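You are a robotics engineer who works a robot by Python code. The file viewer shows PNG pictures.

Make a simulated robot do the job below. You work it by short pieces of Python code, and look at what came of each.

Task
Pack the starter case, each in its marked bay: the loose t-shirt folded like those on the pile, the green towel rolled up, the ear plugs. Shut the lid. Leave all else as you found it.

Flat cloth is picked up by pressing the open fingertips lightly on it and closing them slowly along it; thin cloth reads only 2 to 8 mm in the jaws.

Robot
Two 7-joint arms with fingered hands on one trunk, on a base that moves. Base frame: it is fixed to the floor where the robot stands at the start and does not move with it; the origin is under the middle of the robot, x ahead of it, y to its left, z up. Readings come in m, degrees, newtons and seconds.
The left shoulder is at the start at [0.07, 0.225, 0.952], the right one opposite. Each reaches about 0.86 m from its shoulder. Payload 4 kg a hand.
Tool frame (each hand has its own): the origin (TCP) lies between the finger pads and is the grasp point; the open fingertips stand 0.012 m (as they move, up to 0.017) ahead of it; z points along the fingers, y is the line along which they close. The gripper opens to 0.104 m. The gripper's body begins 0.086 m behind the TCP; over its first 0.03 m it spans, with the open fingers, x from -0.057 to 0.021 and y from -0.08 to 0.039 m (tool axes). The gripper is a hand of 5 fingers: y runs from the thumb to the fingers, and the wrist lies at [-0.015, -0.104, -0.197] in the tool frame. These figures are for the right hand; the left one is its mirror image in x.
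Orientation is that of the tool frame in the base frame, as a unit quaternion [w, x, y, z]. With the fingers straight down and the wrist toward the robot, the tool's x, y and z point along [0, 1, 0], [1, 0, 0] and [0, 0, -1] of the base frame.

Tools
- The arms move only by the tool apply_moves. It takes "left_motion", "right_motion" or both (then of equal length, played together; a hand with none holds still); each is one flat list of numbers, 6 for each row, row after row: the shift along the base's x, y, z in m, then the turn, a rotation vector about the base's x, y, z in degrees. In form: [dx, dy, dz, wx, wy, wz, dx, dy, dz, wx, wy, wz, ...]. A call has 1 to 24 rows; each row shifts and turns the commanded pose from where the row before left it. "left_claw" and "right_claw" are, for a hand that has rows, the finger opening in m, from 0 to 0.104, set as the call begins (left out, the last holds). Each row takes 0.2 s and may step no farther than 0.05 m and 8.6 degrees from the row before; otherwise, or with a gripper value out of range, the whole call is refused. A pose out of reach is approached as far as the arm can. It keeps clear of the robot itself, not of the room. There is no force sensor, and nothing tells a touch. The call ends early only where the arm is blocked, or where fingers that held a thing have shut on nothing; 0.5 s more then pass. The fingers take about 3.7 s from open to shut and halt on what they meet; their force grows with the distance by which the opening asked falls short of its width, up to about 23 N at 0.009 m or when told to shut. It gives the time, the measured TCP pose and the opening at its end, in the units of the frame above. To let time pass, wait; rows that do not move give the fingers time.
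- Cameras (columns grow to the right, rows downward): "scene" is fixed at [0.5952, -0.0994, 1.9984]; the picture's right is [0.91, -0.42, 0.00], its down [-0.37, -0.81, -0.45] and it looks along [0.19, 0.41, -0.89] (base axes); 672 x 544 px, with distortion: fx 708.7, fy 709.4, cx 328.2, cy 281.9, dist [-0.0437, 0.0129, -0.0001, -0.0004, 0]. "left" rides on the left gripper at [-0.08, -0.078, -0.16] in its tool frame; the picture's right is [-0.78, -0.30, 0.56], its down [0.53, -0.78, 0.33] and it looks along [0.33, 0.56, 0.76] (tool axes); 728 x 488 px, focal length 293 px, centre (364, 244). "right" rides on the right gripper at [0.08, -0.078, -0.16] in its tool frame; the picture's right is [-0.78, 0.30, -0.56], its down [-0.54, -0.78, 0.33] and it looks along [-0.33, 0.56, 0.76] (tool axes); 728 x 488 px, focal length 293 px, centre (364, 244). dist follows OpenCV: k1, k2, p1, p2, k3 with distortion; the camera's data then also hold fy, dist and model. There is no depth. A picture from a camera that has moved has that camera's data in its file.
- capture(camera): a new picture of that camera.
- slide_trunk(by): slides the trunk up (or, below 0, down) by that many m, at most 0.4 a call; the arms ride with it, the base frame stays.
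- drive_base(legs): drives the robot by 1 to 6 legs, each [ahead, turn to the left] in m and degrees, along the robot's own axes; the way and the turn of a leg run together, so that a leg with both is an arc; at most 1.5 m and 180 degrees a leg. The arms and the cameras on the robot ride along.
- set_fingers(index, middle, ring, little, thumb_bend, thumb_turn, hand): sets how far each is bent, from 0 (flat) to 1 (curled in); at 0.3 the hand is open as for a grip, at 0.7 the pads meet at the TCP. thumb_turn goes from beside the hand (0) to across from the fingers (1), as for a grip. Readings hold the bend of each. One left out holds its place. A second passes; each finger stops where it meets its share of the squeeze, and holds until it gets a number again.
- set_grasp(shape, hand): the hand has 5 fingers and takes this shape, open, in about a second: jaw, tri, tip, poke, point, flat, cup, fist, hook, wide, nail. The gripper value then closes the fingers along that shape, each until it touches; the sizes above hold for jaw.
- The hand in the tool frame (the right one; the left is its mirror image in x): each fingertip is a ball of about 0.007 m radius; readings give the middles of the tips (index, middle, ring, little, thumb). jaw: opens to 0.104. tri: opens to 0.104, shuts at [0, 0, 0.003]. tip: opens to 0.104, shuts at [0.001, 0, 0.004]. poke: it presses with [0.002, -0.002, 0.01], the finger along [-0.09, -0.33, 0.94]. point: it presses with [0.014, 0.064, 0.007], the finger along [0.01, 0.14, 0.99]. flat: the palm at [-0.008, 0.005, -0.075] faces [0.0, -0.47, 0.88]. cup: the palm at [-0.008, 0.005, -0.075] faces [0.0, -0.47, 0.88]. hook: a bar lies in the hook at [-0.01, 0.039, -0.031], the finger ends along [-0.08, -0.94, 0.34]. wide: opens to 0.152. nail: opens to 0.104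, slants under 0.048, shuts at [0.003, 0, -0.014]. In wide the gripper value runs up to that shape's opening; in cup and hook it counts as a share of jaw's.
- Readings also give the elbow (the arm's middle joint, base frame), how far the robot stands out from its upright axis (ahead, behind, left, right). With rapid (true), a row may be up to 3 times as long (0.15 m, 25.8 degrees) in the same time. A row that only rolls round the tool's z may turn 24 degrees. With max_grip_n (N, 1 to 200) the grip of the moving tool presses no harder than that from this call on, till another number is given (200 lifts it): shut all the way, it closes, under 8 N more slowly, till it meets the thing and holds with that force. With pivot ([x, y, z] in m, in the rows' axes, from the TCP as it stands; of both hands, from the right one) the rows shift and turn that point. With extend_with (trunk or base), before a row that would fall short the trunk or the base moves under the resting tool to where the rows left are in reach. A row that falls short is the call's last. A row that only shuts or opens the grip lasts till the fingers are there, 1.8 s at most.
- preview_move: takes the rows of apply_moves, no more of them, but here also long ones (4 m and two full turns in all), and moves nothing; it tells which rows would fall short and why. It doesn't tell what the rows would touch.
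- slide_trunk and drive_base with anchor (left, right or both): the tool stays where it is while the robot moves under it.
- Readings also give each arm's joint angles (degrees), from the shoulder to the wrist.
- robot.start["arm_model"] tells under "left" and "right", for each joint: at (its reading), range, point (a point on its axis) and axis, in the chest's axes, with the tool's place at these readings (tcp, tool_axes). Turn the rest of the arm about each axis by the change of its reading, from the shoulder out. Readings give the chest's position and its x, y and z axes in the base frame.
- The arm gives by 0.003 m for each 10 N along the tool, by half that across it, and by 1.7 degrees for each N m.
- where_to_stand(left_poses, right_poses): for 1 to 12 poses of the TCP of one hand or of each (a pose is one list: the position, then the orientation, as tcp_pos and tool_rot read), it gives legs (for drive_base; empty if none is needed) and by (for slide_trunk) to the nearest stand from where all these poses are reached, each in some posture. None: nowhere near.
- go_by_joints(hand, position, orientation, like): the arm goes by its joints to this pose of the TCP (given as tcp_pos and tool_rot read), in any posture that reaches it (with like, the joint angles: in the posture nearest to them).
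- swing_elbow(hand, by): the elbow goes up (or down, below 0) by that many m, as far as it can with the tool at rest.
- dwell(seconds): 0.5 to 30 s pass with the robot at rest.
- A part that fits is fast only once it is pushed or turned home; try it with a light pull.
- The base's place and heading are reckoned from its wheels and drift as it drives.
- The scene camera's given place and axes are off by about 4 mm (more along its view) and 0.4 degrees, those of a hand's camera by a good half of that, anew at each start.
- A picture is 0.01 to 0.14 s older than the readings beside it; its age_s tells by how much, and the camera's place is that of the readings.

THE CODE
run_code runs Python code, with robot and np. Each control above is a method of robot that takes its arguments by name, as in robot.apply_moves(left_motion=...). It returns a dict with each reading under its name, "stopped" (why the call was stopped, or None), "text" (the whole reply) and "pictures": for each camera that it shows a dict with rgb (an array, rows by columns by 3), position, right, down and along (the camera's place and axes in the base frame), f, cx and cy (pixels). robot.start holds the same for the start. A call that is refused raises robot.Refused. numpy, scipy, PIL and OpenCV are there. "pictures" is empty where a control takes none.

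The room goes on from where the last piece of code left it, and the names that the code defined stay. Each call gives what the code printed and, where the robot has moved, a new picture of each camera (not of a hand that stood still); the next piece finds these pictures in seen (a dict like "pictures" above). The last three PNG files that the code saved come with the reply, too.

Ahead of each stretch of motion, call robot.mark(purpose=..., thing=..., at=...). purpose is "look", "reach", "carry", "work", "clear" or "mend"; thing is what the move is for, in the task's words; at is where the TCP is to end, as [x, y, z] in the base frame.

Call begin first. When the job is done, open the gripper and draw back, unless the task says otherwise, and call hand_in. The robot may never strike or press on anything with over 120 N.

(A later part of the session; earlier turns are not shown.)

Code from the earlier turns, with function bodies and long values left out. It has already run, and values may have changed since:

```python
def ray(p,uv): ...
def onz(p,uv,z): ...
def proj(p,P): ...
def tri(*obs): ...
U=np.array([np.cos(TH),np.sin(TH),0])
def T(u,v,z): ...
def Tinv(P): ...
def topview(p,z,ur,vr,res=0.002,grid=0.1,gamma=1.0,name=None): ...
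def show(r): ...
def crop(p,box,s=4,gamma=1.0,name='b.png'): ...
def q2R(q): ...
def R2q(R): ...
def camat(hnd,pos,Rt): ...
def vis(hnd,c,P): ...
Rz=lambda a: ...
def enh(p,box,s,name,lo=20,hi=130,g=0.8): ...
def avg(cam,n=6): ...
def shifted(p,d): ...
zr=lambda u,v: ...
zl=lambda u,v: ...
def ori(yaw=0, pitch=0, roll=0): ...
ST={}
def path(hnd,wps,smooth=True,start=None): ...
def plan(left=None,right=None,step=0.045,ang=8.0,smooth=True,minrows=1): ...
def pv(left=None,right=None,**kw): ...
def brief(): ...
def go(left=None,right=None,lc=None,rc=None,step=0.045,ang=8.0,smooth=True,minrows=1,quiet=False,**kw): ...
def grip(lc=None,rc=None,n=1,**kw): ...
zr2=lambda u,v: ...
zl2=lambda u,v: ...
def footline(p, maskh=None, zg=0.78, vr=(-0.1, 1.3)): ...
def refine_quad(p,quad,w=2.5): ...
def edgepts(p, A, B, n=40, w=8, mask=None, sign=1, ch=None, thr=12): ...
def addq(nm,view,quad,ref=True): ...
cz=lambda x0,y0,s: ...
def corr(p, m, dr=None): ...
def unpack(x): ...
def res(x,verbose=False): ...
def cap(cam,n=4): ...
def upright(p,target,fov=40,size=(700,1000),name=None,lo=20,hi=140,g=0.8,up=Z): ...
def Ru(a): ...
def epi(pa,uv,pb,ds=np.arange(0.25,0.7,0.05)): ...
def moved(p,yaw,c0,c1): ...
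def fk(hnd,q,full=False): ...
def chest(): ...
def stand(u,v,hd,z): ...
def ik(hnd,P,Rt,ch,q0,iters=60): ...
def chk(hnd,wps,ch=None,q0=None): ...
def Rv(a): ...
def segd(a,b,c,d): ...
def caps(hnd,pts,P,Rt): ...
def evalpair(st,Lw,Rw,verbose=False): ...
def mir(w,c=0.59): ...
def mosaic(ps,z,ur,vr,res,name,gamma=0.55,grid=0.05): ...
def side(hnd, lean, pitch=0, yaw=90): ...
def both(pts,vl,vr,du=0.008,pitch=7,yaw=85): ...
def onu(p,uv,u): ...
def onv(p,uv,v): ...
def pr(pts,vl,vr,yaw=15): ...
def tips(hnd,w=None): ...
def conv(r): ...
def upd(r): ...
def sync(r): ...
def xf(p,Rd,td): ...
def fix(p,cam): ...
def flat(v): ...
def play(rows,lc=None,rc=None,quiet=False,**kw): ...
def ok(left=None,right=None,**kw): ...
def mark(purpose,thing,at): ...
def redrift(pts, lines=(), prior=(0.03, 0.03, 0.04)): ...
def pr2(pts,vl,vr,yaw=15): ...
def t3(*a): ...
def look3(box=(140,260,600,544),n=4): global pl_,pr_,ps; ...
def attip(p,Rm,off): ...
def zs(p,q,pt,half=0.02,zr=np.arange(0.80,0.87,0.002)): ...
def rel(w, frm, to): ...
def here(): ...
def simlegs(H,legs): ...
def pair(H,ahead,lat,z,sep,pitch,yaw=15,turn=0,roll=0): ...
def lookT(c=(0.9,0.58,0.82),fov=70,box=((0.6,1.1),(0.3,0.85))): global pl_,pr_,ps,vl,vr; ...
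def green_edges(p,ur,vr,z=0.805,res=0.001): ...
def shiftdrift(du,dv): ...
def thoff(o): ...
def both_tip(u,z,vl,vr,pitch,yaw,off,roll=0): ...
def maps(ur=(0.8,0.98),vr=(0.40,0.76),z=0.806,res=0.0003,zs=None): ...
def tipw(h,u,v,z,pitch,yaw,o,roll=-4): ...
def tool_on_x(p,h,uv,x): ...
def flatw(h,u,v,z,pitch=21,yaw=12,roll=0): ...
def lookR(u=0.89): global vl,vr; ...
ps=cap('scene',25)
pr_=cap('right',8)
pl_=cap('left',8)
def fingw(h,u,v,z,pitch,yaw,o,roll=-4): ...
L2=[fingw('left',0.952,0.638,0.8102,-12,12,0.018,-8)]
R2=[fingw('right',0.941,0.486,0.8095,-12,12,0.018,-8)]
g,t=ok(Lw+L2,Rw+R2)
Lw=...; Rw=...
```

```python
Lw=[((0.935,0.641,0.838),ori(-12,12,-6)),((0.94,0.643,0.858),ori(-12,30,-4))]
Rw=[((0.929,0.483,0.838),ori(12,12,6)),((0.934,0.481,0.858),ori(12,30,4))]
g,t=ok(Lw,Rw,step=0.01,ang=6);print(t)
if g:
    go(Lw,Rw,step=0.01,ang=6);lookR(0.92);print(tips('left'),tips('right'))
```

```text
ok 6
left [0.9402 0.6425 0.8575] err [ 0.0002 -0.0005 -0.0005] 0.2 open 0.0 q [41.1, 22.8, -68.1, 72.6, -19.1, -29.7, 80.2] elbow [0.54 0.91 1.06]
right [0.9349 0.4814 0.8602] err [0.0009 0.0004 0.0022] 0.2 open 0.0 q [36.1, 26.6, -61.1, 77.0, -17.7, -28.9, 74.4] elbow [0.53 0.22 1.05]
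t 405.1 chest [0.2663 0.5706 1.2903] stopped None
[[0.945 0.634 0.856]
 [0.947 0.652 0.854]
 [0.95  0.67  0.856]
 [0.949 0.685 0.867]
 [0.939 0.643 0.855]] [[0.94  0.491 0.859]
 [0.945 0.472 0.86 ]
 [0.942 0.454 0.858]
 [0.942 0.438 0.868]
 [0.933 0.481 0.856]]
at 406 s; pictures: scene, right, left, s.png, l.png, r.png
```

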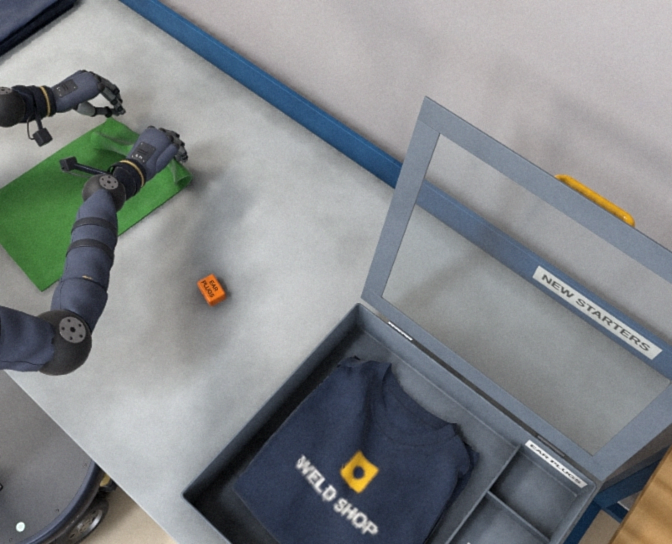

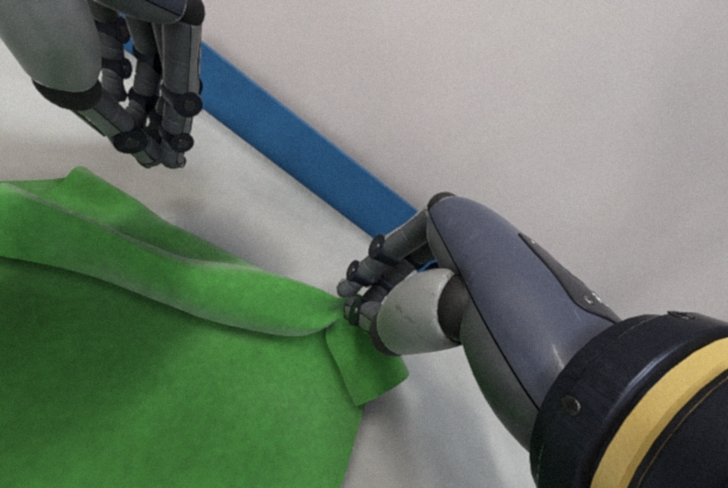

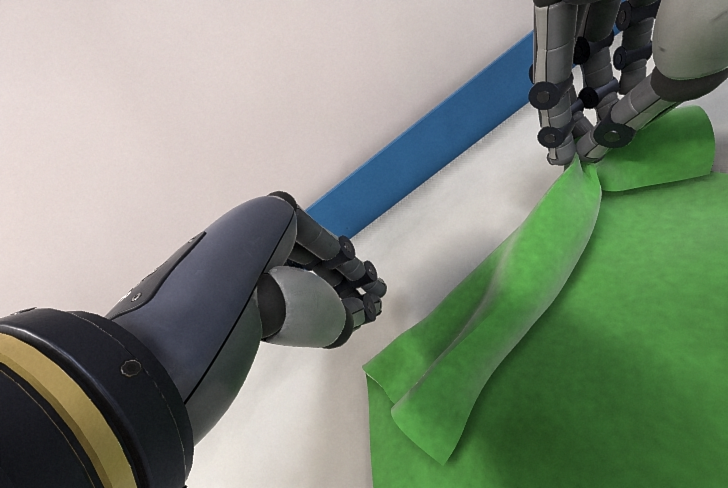

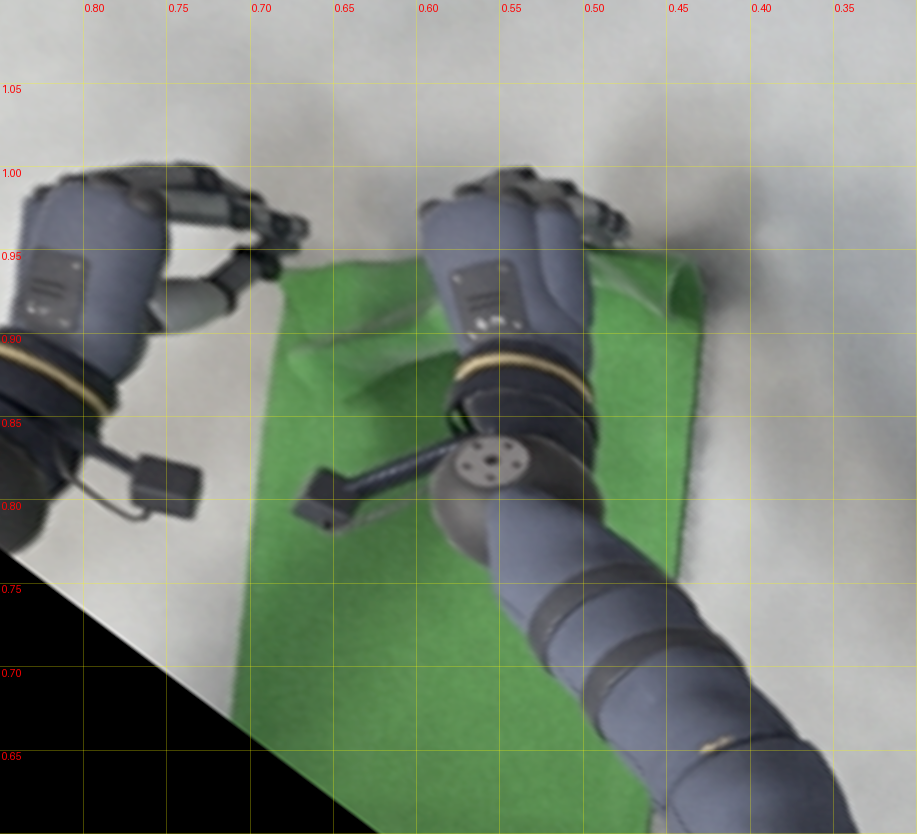

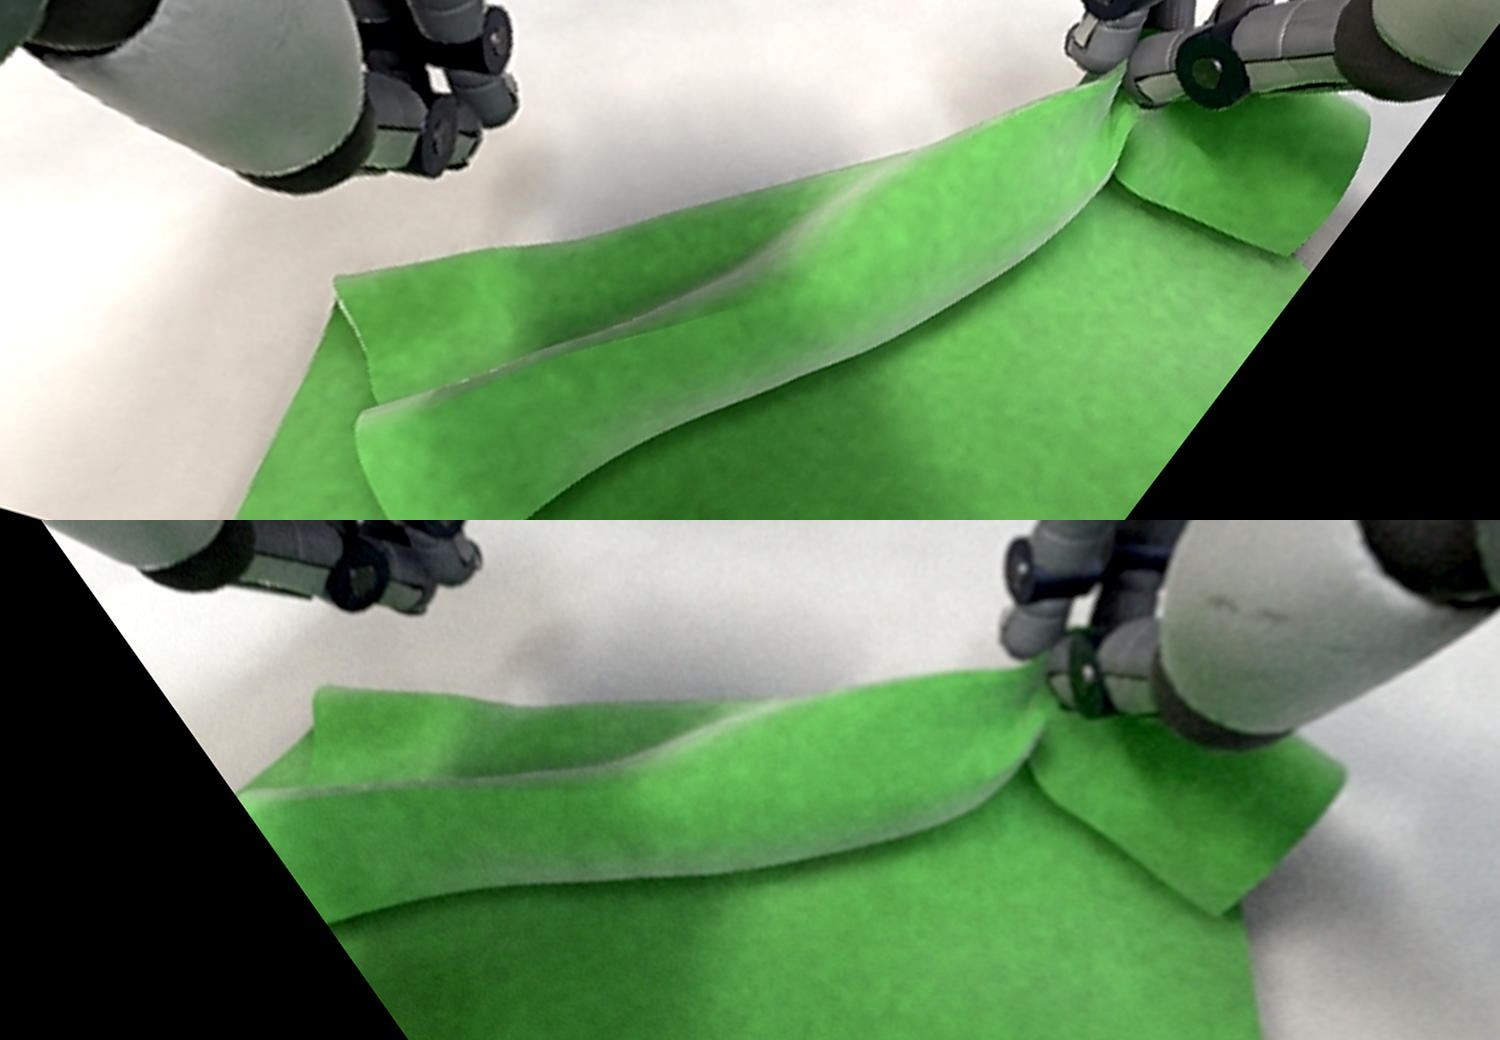

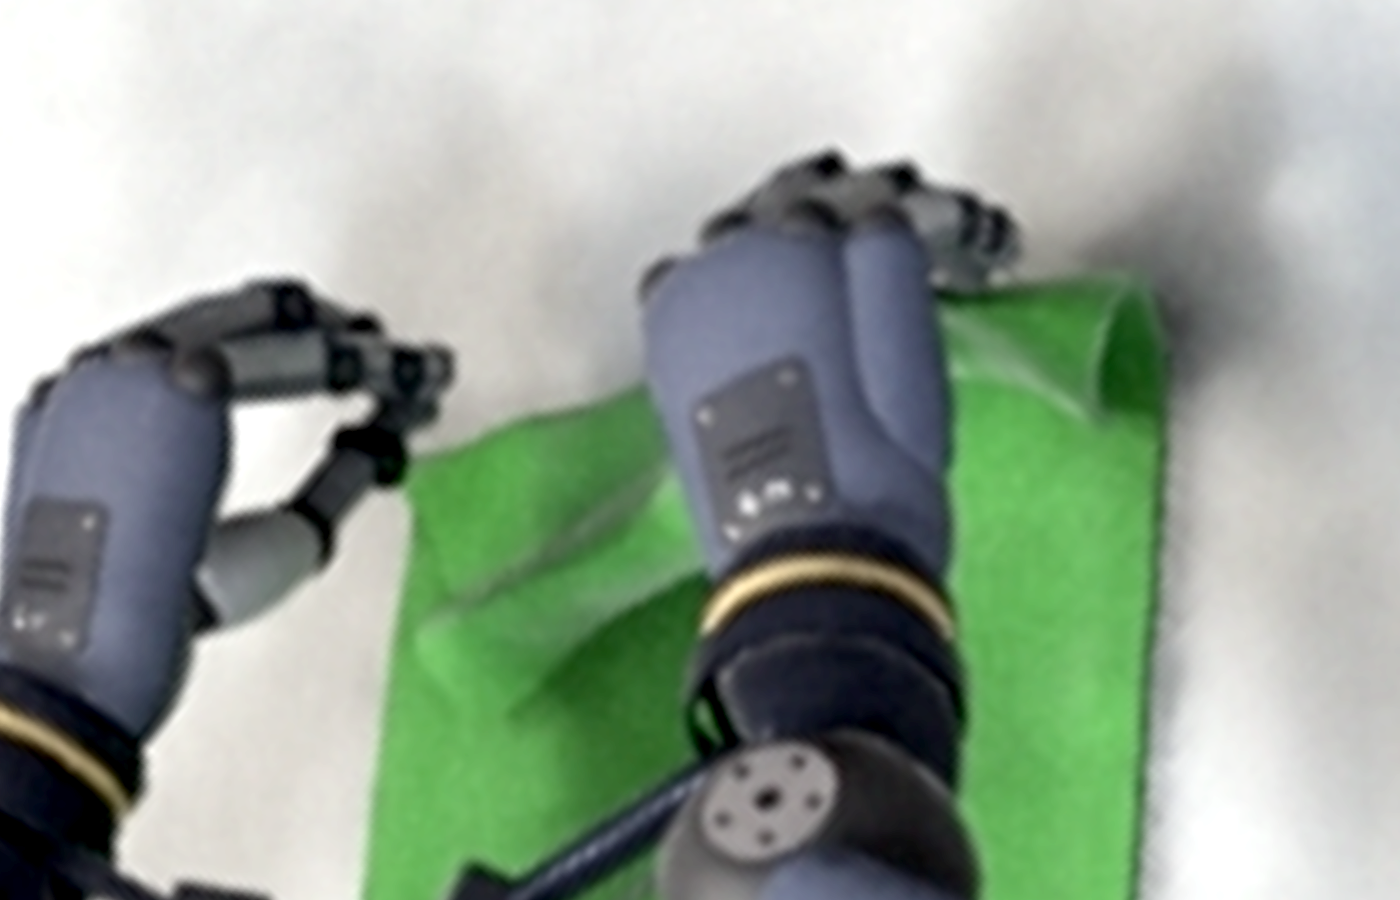

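```python
lookT()
brief()
```

```text
left [0.9402 0.6425 0.8575] err [ 0.0002 -0.0005 -0.0005] 0.2 open 0.0 q [41.1, 22.8, -68.1, 72.6, -19.1, -29.7, 80.2] elbow [0.54 0.91 1.06]
right [0.9349 0.4814 0.8602] err [0.0009 0.0004 0.0022] 0.2 open 0.0 q [36.1, 26.6, -61.1, 77.0, -17.7, -28.9, 74.4] elbow [0.53 0.22 1.05]
t 405.1 chest [0.2663 0.5706 1.2903] stopped None
at 406 s; pictures: l.png, r.png, s.png
```

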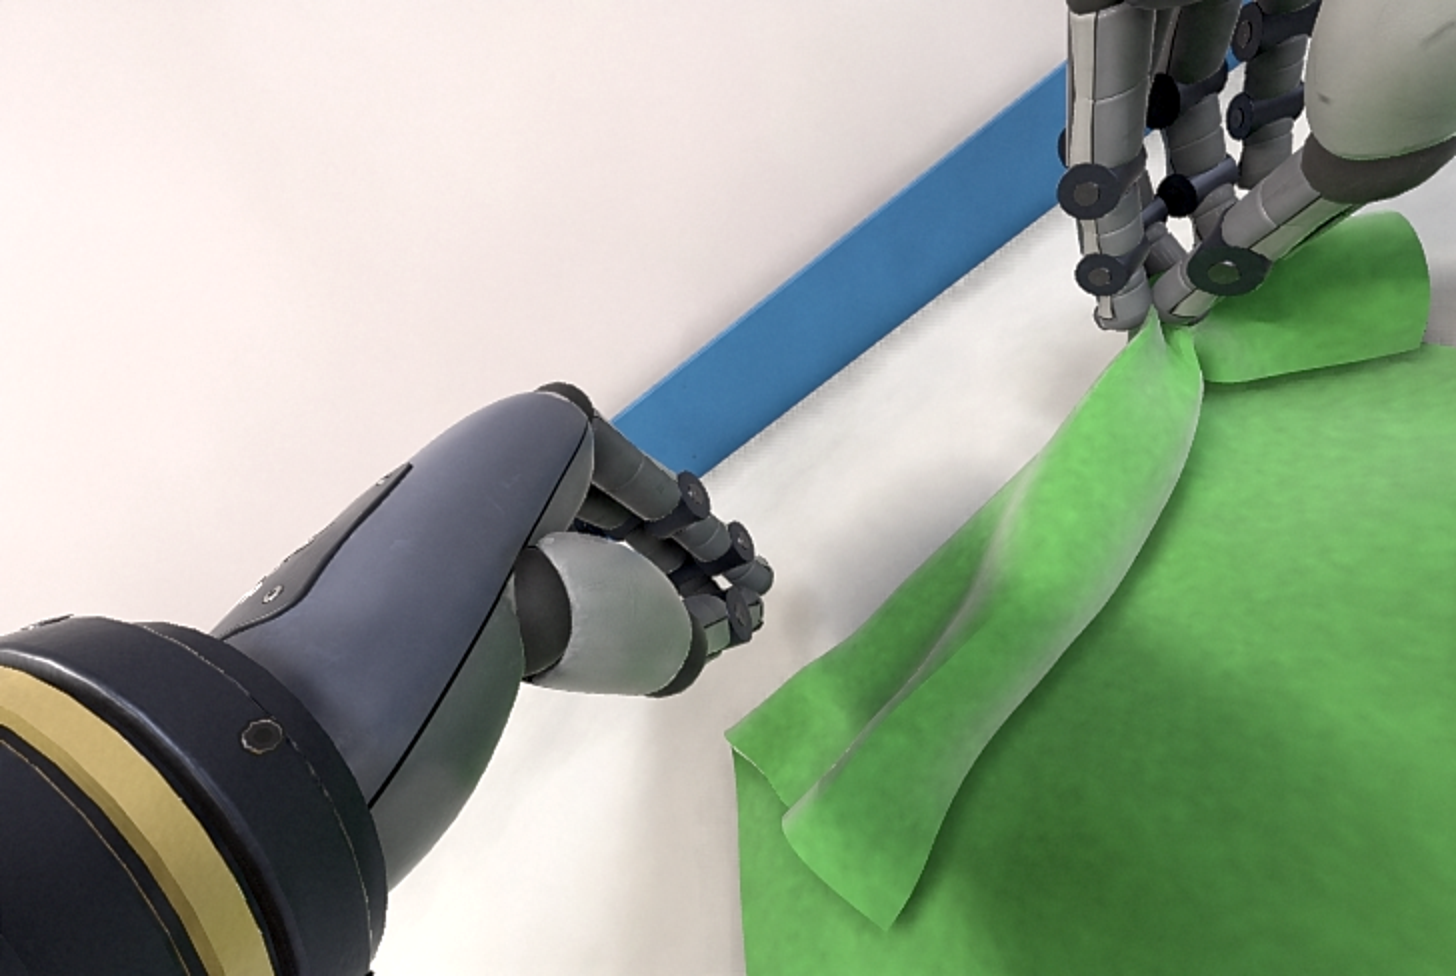

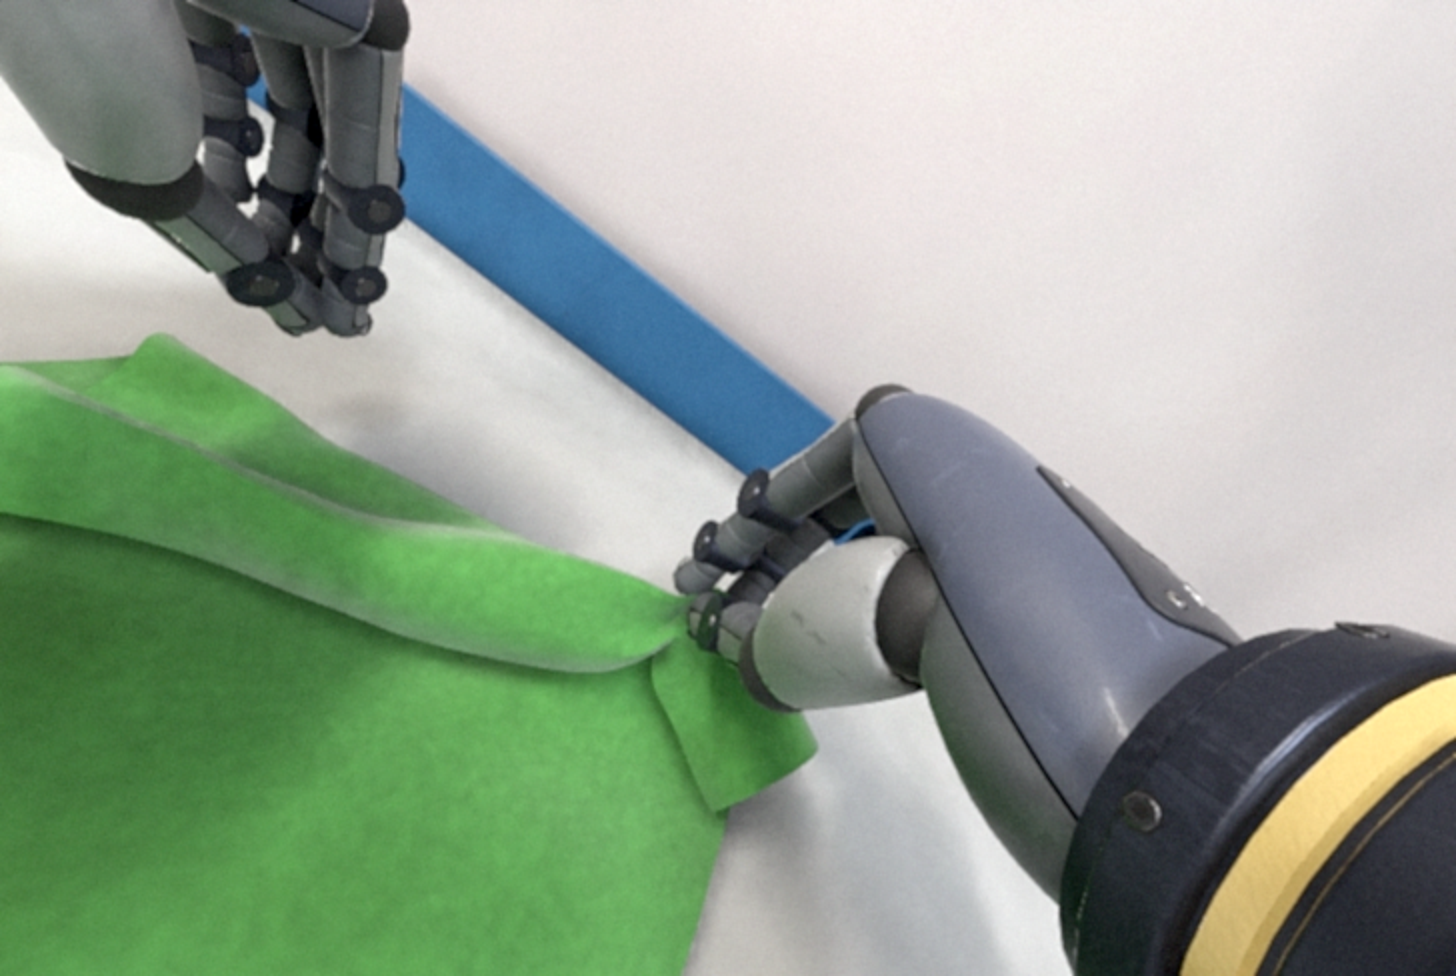

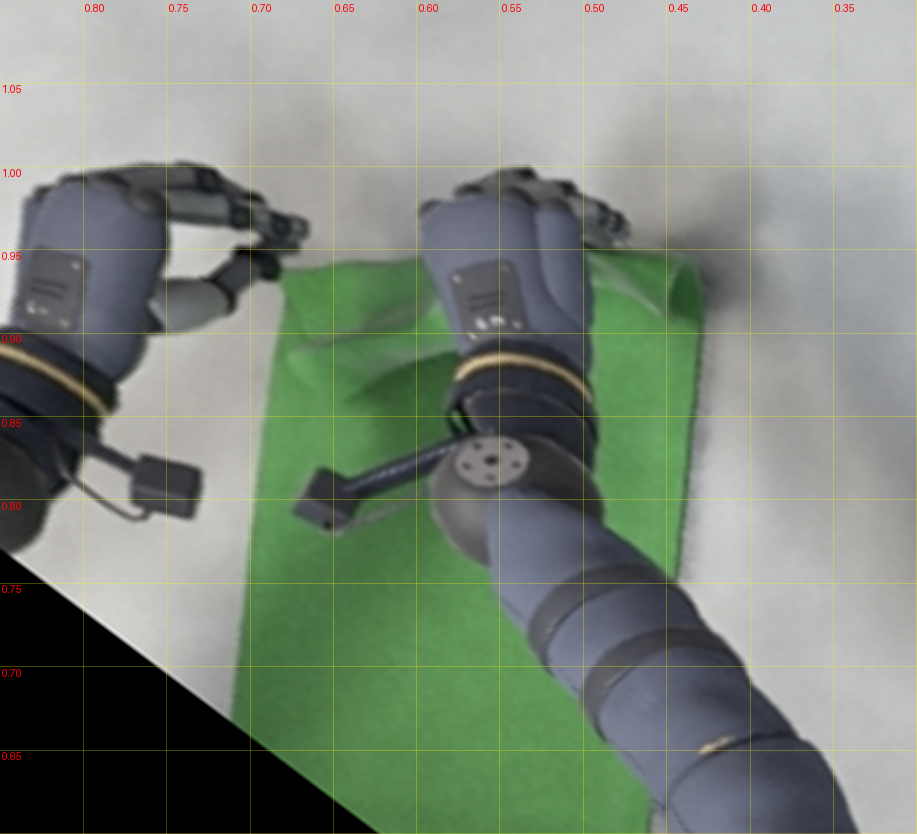

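```python
vl=upright(pl_,T(0.9,0.58,0.82),44,(1500,760),'l.png',20,190);vr=upright(pr_,T(0.9,0.57,0.82),44,(1500,760),'r.png',20,190)
vs=upright(ps,T(0.9,0.57,0.82),8,(1500,760),'s.png',20,190,up=U)
print(Tinv(pl_['position']),Tinv(pr_['position']),Tinv(ps['position']))
for h in('left','right'):
    print(h,[(j['range']) for j in robot.start['arm_model'][h]['joints']] if 'joints' in robot.start['arm_model'][h] else robot.start['arm_model'][h])
```

```text
[0.7773 0.605  0.9621] [0.775  0.5184 0.9642] [ 0.4993 -0.326   1.9944]
left {'at': [155.84, 28.82, -120.83, 32.81, 116.71, -102.73, 0.14], 'range': [[-66.0, 170.0], [-23.0, 147.0], [-147.0, 147.0], [2.0, 144.0], [-164.0, 164.0], [-115.0, 115.0], [-172.0, 172.0]], 'point': [[0.0699, 0.1549, 0.0001], [0.0699, 0.2249, 0.0001], [0.1053, 0.2726, 0.0792], [0.2009, 0.369, 0.2673], [0.2582, 0.3866, 0.3488], [0.3945, 0.386, 0.5096], [0.4276, 0.386, 0.4657]], 'axis': [[0.0, -1.0, -0.0001], [-0.9125, 0.0, 0.4091], [-0.3584, -0.4821, -0.7995], [0.6824, 0.4491, -0.5768], [-0.6465, 0.0025, -0.7629], [-0.002, -1.0, -0.0016], [-0.6018, -0.0001, 0.7987]], 'slides': [False, False, False, False, False, False, False], 'tcp': [0.4989, 0.3711, 0.3124], 'tool_axes': [[0.0001, 1.0, 0.0002], [1.0, -0.0001, -0.0001], [-0.0001, 0.0002, -1.0]]}
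right {'at': [152.17, 20.26, -105.98, 56.7, 113.37, -97.37, 34.79], 'range': [[-66.0, 170.0], [-23.0, 147.0], [-147.0, 147.0], [2.0, 144.0], [-164.0, 164.0], [-115.0, 115.0], [-172.0, 172.0]], 'point': [[0.0699, -0.1551, 0.0001], [0.0699, -0.2251, 0.0001], [0.1132, -0.2594, 0.0822], [0.2223, -0.3213, 0.2772], [0.2822, -0.2811, 0.3482], [0.4031, -0.1623, 0.4734], [0.4362, -0.1622, 0.4295]], 'axis': [[0.0, -1.0, -0.0001], [0.8844, 0.0, -0.4668], [0.4379, -0.3463, 0.8297], [-0.8058, 0.2582, 0.533], [0.5737, 0.5637, 0.5942], [0.4546, -0.8226, 0.3415], [0.6021, 0.0012, -0.7984]], 'slides': [False, False, False, False, False, False, False], 'tcp': [0.5077, -0.1469, 0.2762], 'tool_axes': [[0.0013, 1.0, 0.0025], [1.0, -0.0013, 0.0003], [0.0003, 0.0025, -1.0]]}
at 406 s; pictures: l.png, r.png, s.png
```

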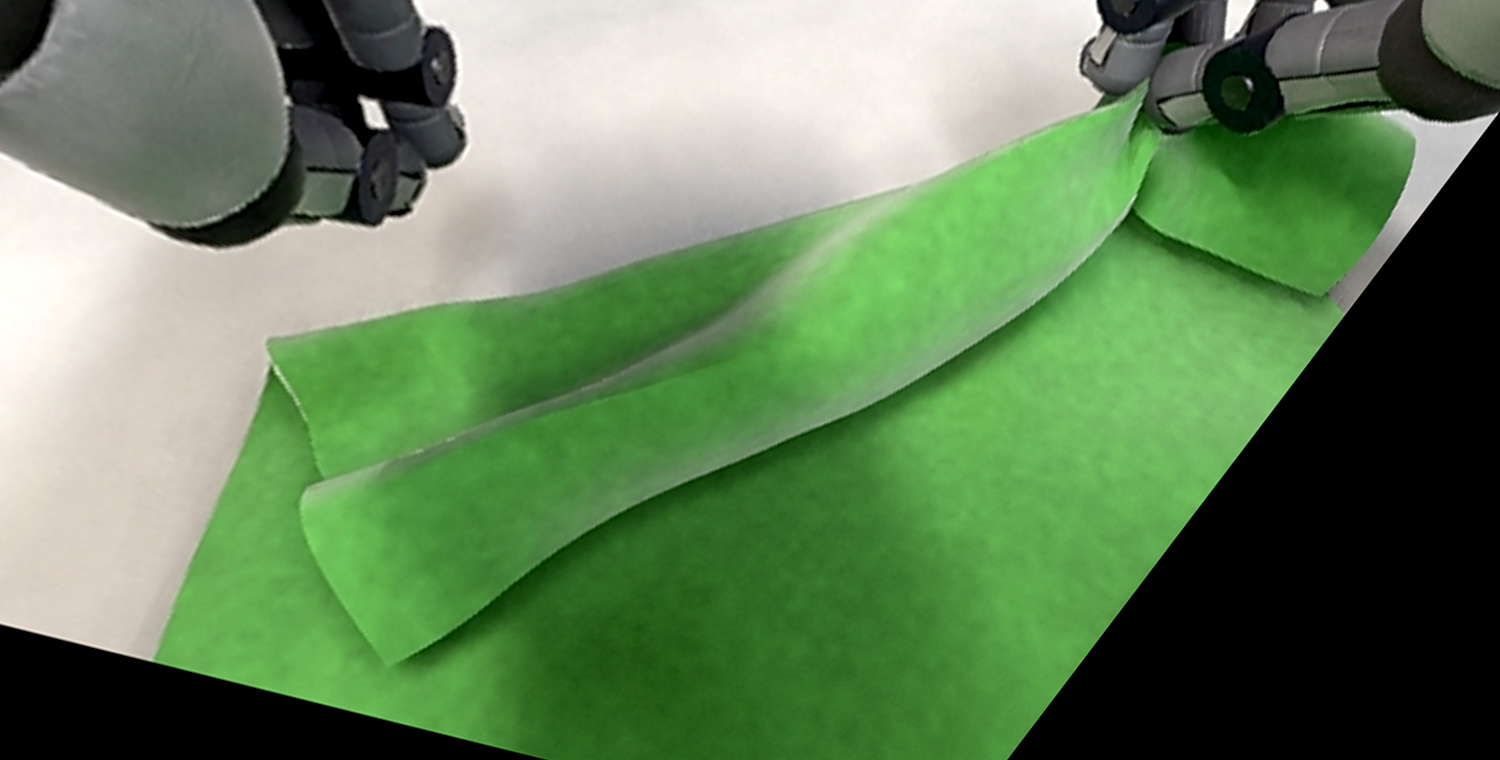

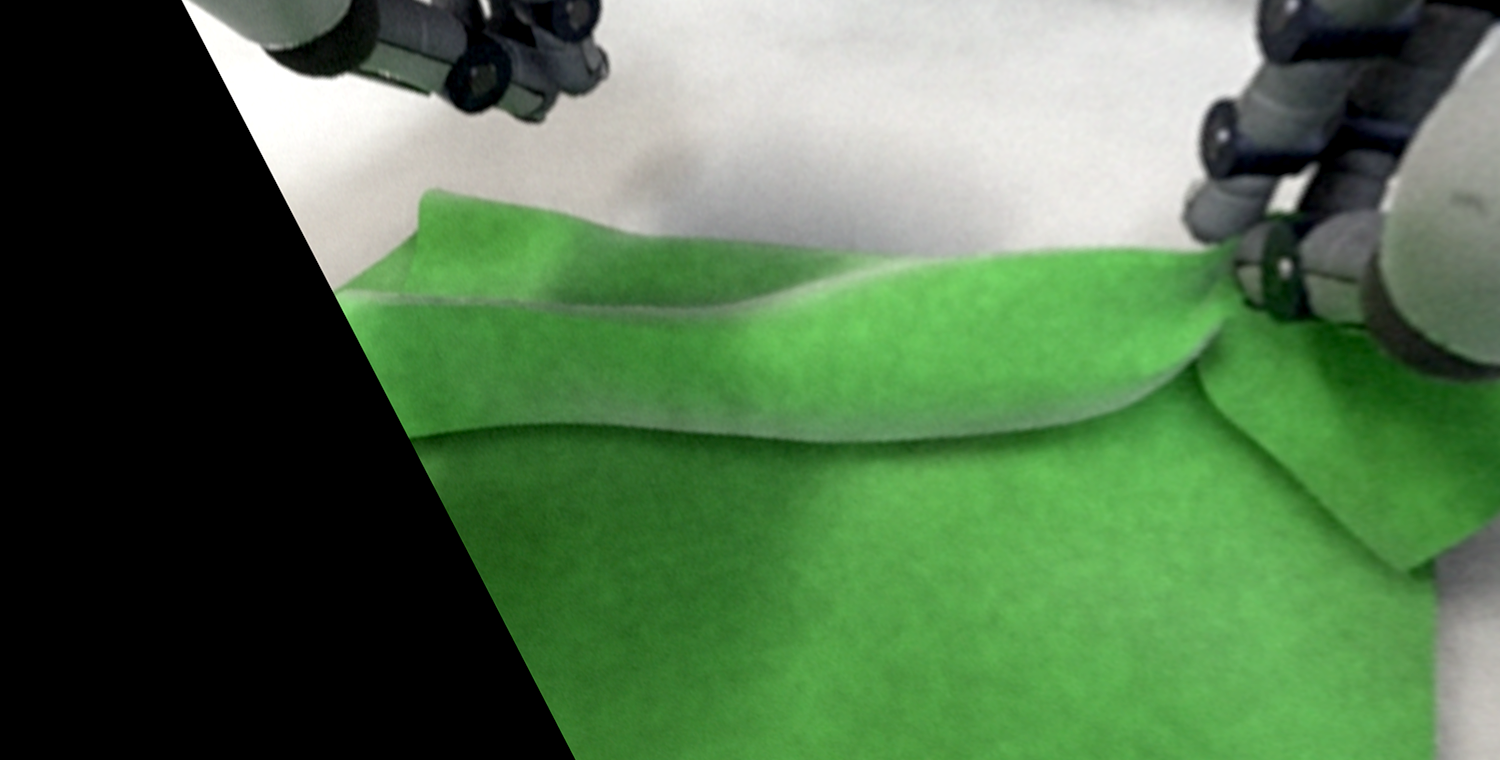

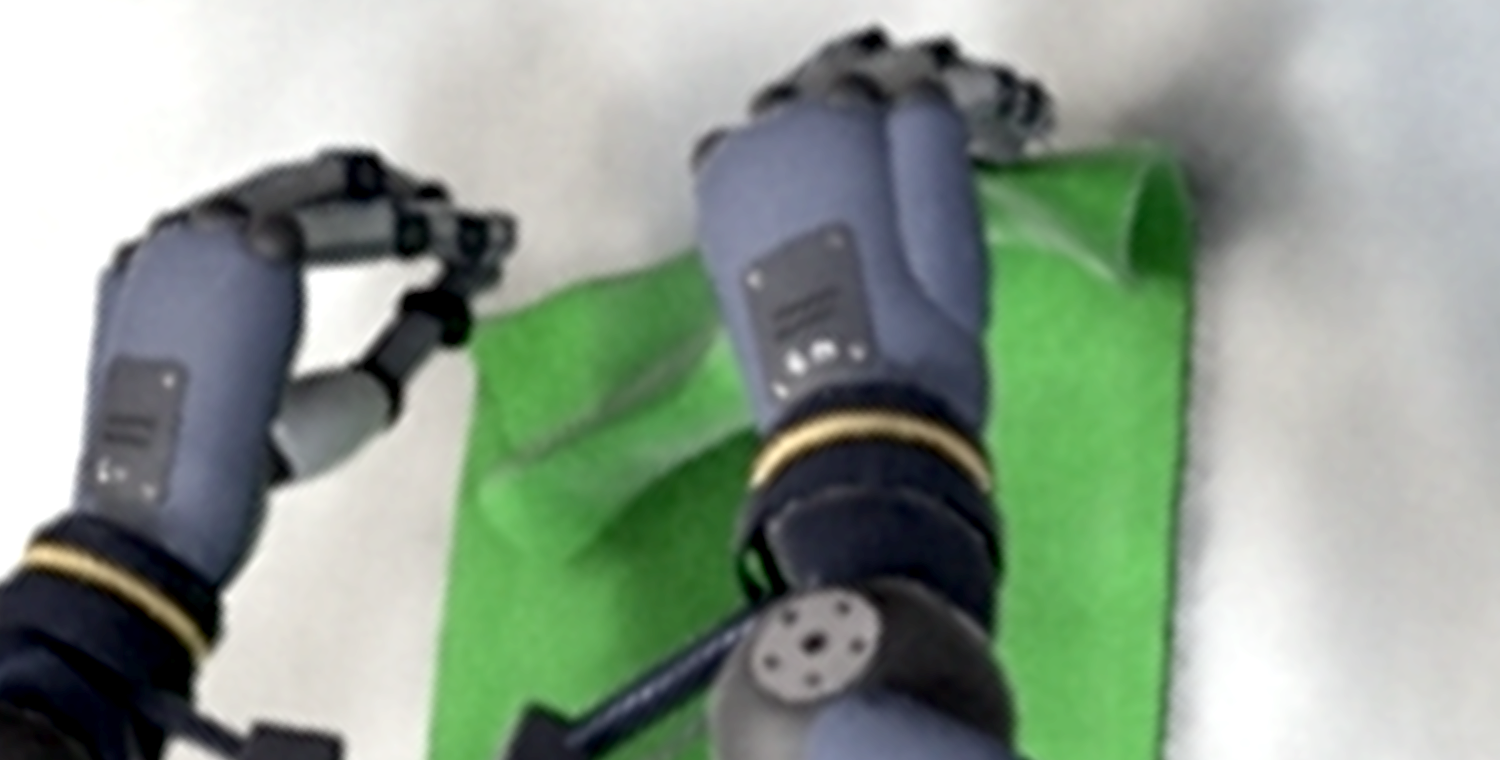

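```python
print('L corner',t3((vl,(390,665)),(vs,(562,560))))
print('ridge L end',t3((vl,(305,495)),(vs,(485,487))))
print('rear L',t3((vl,(270,342)),(vr,(430,192))),t3((vl,(270,342)),(vs,(475,322))))
print('R corner',t3((vl,(1320,295)),(vr,(1410,570))),t3((vl,(1320,295)),(vs,(1125,285))))
print('edge near pinch',t3((vl,(1135,207)),(vr,(1198,365))))
# curves: ridge and edge by epipolar matching
def curve(va,pa,vb,pb,n=12):
    pa=np.array(pa,float);pb=np.array(pb,float)
    def rs(p,m):
        s=np.r_[0,np.cumsum(np.linalg.norm(np.diff(p,axis=0),axis=1))];t=np.linspace(0,s[-1],m)
        return np.stack([np.interp(t,s,p[:,i]) for i in range(2)],1)
    A=rs(pa,n);B=rs(pb,300);out=[]
    for a in A:
        best=None
        for b in B:
            p,e=tri((va,a),(vb,b));e=np.max(e)
            if best is None or e<best[1]: best=(Tinv(p).round(4),e,b.round())
        print(a.round(),best)
curve(vl,[(305,490),(450,440),(600,385),(700,335)],vs,[(485,475),(520,455),(600,405),(690,335)],6)
curve(vl,[(390,665),(470,615),(560,550),(650,497),(750,455),(850,410)],vs,[(562,560),(600,520),(650,485),(700,458),(755,432)],6)
print(tips('right'))
```

```text
L corner (array([0.8637, 0.6547, 0.7992]), [0.0004, 0.0004])
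ridge L end (array([0.8814, 0.6607, 0.8286]), [0.0007, 0.0007])
rear L (array([0.9379, 0.6796, 0.8129]), [0.0001, 0.0001]) (array([0.9377, 0.6791, 0.8125]), [0.0008, 0.0008])
R corner (array([0.9114, 0.4387, 0.8076]), [0.0011, 0.0011]) (array([0.9061, 0.4464, 0.8143]), [0.0015, 0.0015])
edge near pinch (array([0.9269, 0.4861, 0.8299]), [0.0015, 0.0015])
[305. 490.] (array([0.8855, 0.6626, 0.8255]), np.float64(0.0001), array([485., 475.]))
[385. 462.] (array([0.8902, 0.6496, 0.8241]), np.float64(0.0), array([522., 453.]))
[466. 434.] (array([0.8974, 0.6362, 0.82  ]), np.float64(0.0), array([568., 425.]))
[545. 405.] (array([0.9074, 0.6215, 0.8134]), np.float64(0.0), array([622., 388.]))
[624. 373.] (array([0.9218, 0.6047, 0.804 ]), np.float64(0.0002), array([687., 337.]))
[700. 335.] (array([0.9145, 0.5887, 0.822 ]), np.float64(0.0016), array([689., 336.]))
[390. 665.] (array([0.9298, 0.6927, 0.6731]), np.float64(0.0), array([723., 447.]))
[479. 608.] (array([0.8563, 0.633 , 0.8254]), np.float64(0.0), array([563., 559.]))
[565. 547.] (array([0.8595, 0.6179, 0.8339]), np.float64(0.0), array([586., 535.]))
[656. 494.] (array([0.8533, 0.6029, 0.8528]), np.float64(0.0), array([585., 536.]))
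[754. 453.] (array([0.8405, 0.5917, 0.8762]), np.float64(0.0), array([562., 560.]))
[850. 410.] (array([0.8789, 0.5661, 0.8323]), np.float64(0.0), array([734., 442.]))
[[0.94  0.491 0.859]
 [0.945 0.472 0.86 ]
 [0.942 0.454 0.858]
 [0.942 0.438 0.868]
 [0.933 0.481 0.856]]
at 406 s; pictures: none, as the robot has not moved
```

```python
Lw=[((0.905,0.646,0.856),ori(-9,12,-4)),((0.891,0.647,0.842),ori(-8,2,-4))]
print(ok(Lw+[((0.891,0.647,0.821),ori(-8,2,-4))],None))
mark('mend','green towel',(0.891,0.647,0.821))
go(Lw,None,lc=0.04,minrows=7)
print(tips('left'),ST['left_fingertips'])
lookR(0.9)
```

```text
(True, 'ok 5')
left [0.8914 0.6459 0.8416] err [ 0.0004 -0.0011 -0.0004] 0.1 open 0.04 q [54.2, 23.5, -79.8, 75.5, 28.2, -49.3, 59.5] elbow [0.58 0.91 1.11]
right [0.9351 0.4814 0.8595] err [0.0011 0.0004 0.0015] 0.2 open 0.0 q [36.1, 26.6, -61.1, 77.0, -17.6, -28.9, 74.4] elbow [0.53 0.22 1.05]
t 408.3 chest [0.2665 0.5706 1.2901] stopped None
[[0.918 0.636 0.838]
 [0.92  0.653 0.838]
 [0.923 0.67  0.841]
 [0.927 0.685 0.851]
 [0.864 0.649 0.838]] [[-0.0061, 0.0272, 0.0049], [0.0112, 0.027, 0.0042], [0.0281, 0.0279, -0.0001], [0.0431, 0.0297, -0.0114], [-0.0008, -0.0279, 0.0029]]
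at 408 s; pictures: scene, left, s.png, l.png, r.png
```

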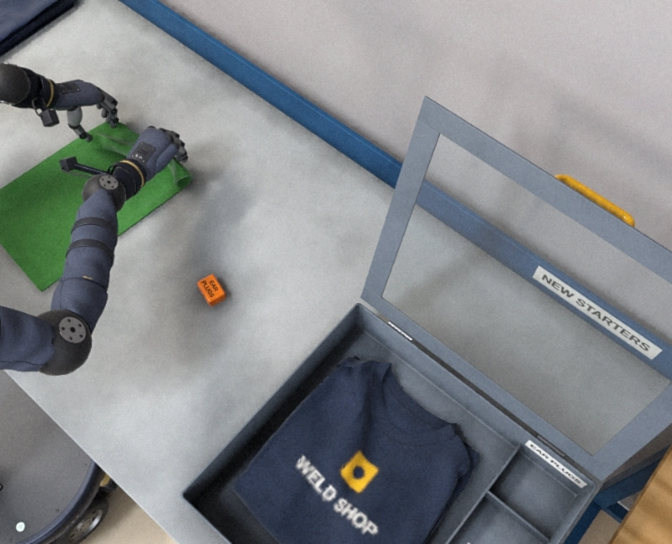

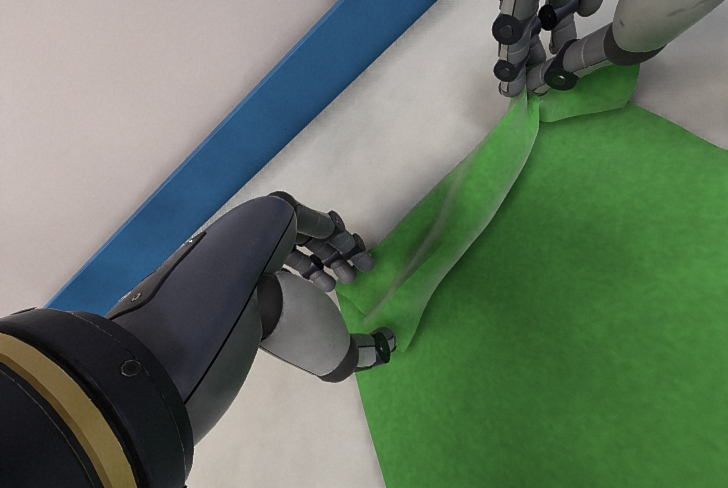

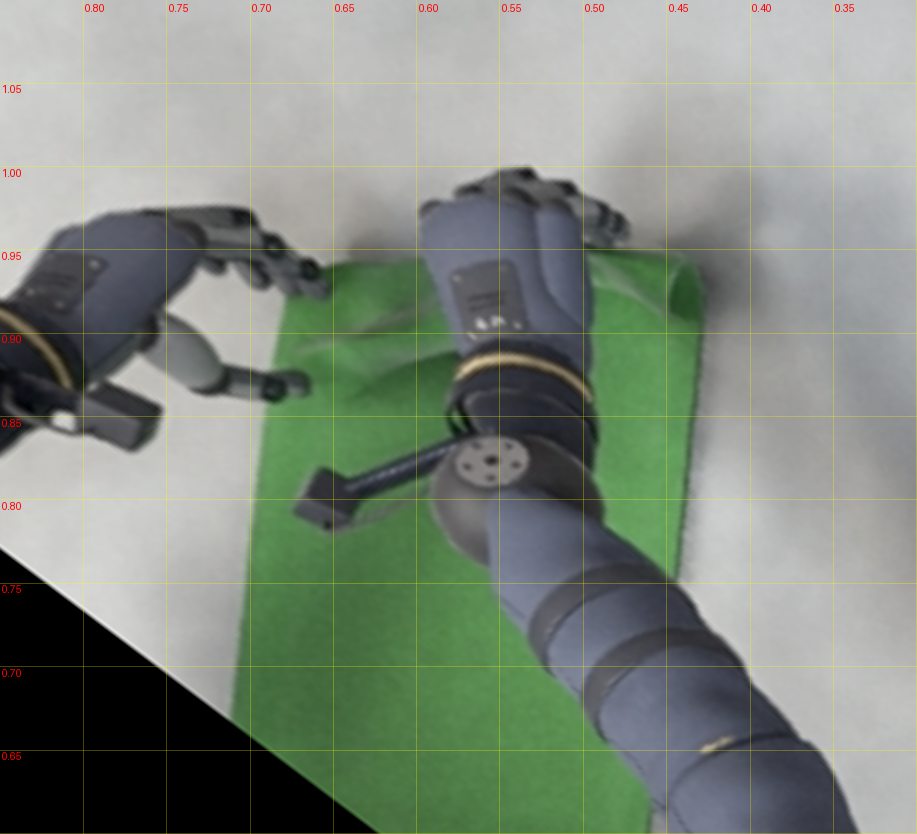

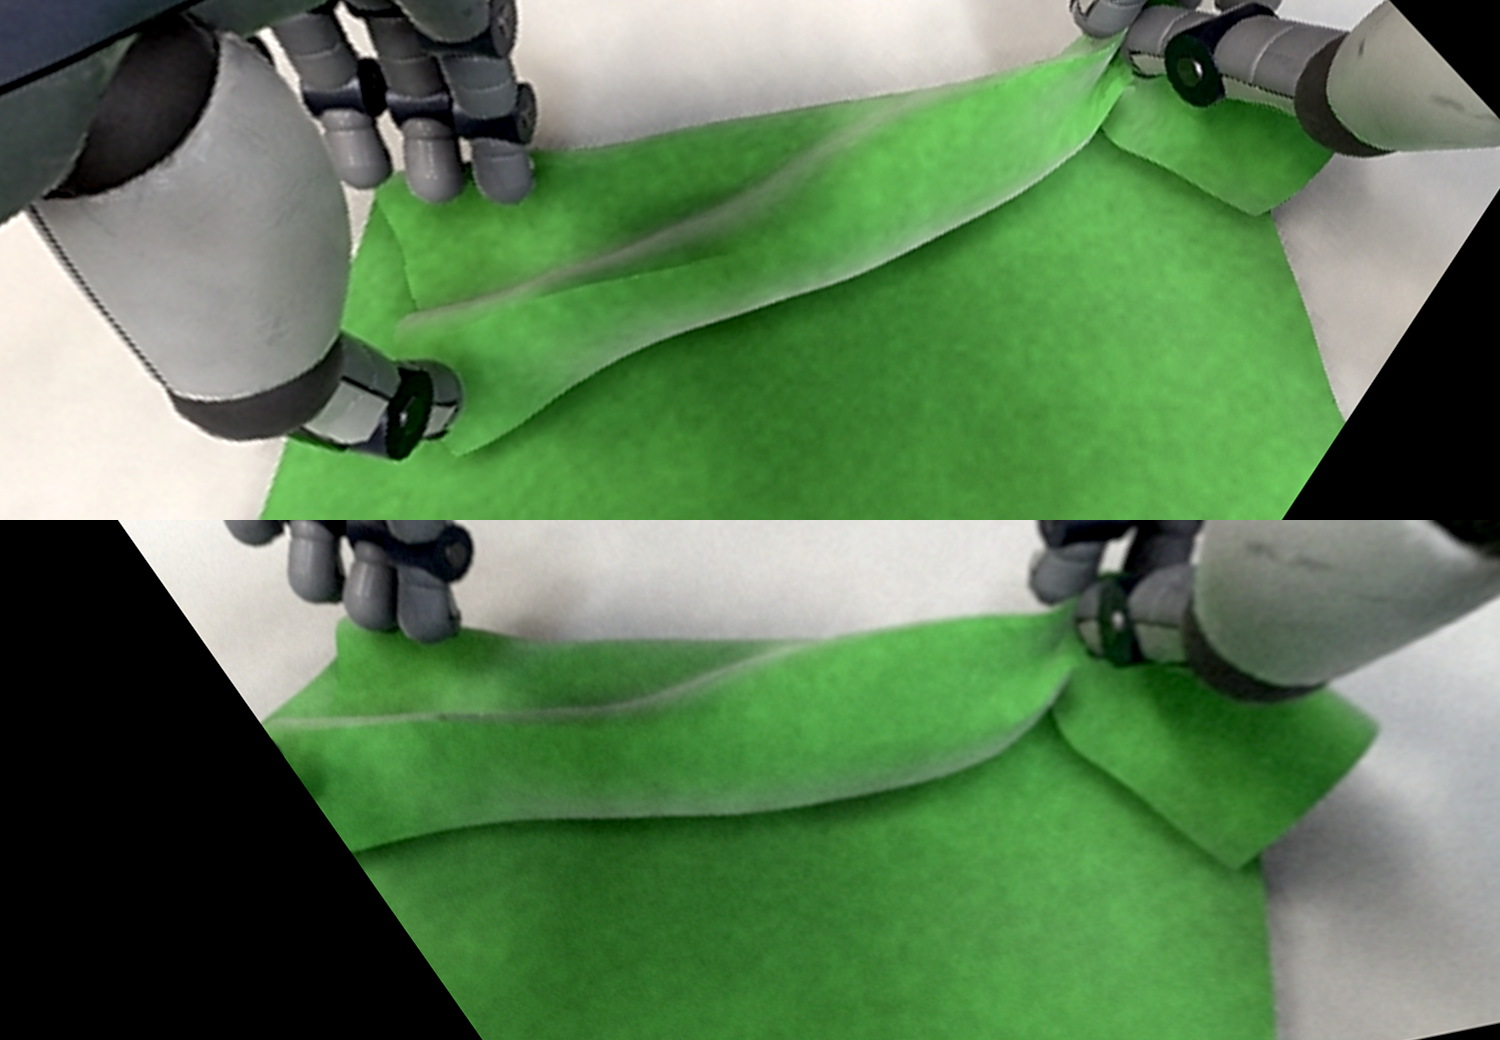

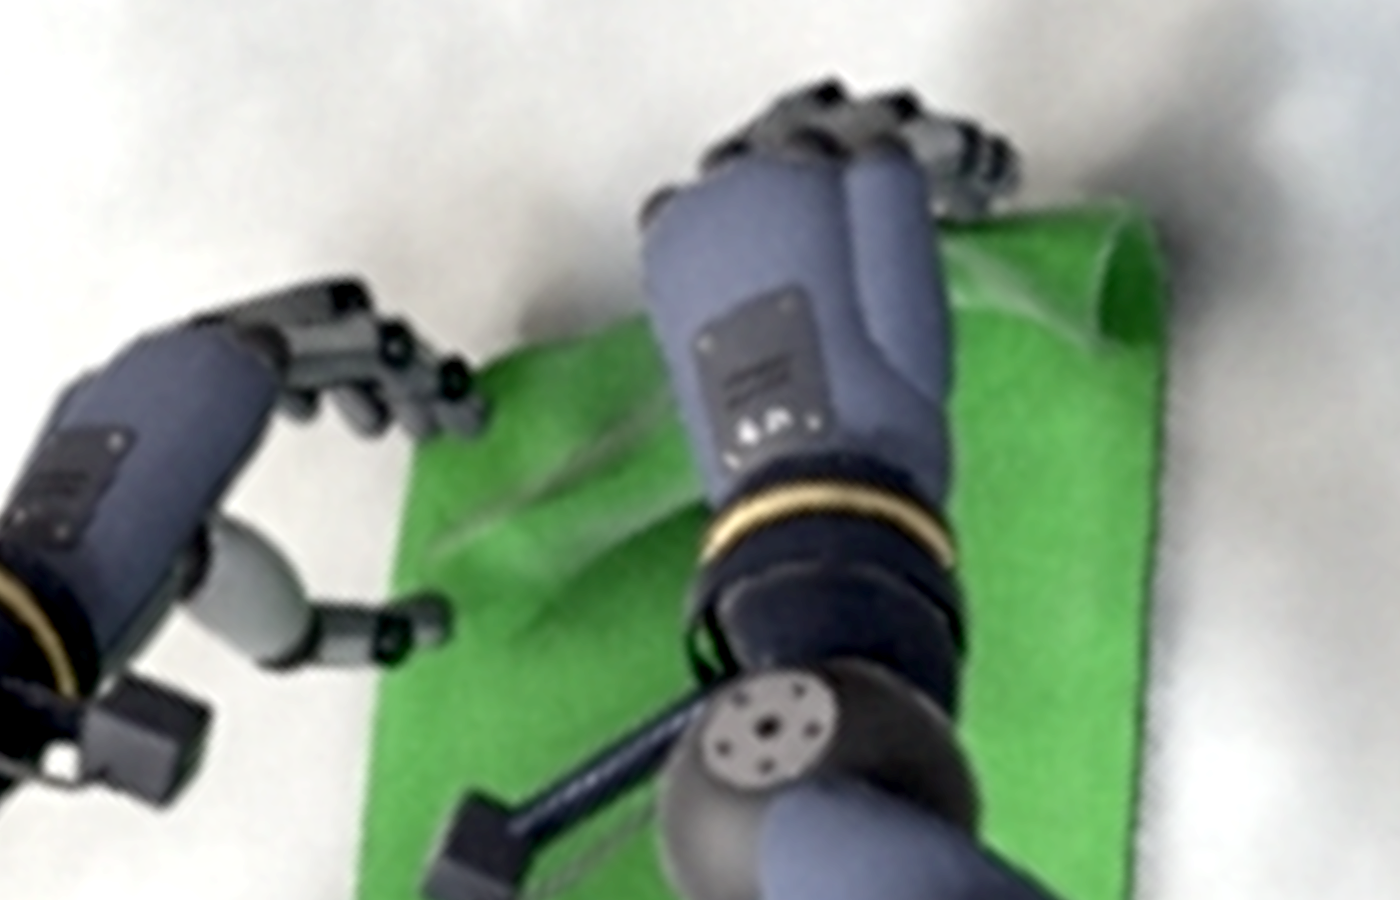

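```python
go([((0.897,0.641,0.8205),ori(-8,2,-4))],None,step=0.012,quiet=True)
print(tips('left'))
grip(lc=0.0,n=2)
print(tips('left'))
lookR(0.9)
```

```text
[[0.923 0.63  0.817]
 [0.926 0.647 0.816]
 [0.929 0.664 0.819]
 [0.932 0.679 0.829]
 [0.87  0.643 0.816]]
left [0.897  0.6404 0.8207] err [ 0.     -0.0006  0.0002] 0.1 open 0.0 q [53.0, 20.8, -79.9, 70.1, 27.2, -46.3, 58.9] elbow [0.59 0.9  1.1 ]
right [0.9349 0.4815 0.8597] err [0.0009 0.0005 0.0017] 0.2 open 0.0 q [36.1, 26.6, -61.1, 77.0, -17.6, -28.9, 74.4] elbow [0.53 0.22 1.05]
t 411.4 chest [0.2663 0.5706 1.2901] stopped None
[[0.899 0.634 0.818]
 [0.902 0.649 0.816]
 [0.9   0.668 0.819]
 [0.904 0.683 0.829]
 [0.884 0.642 0.817]]
at 411 s; pictures: scene, left, s.png, l.png, r.png
```

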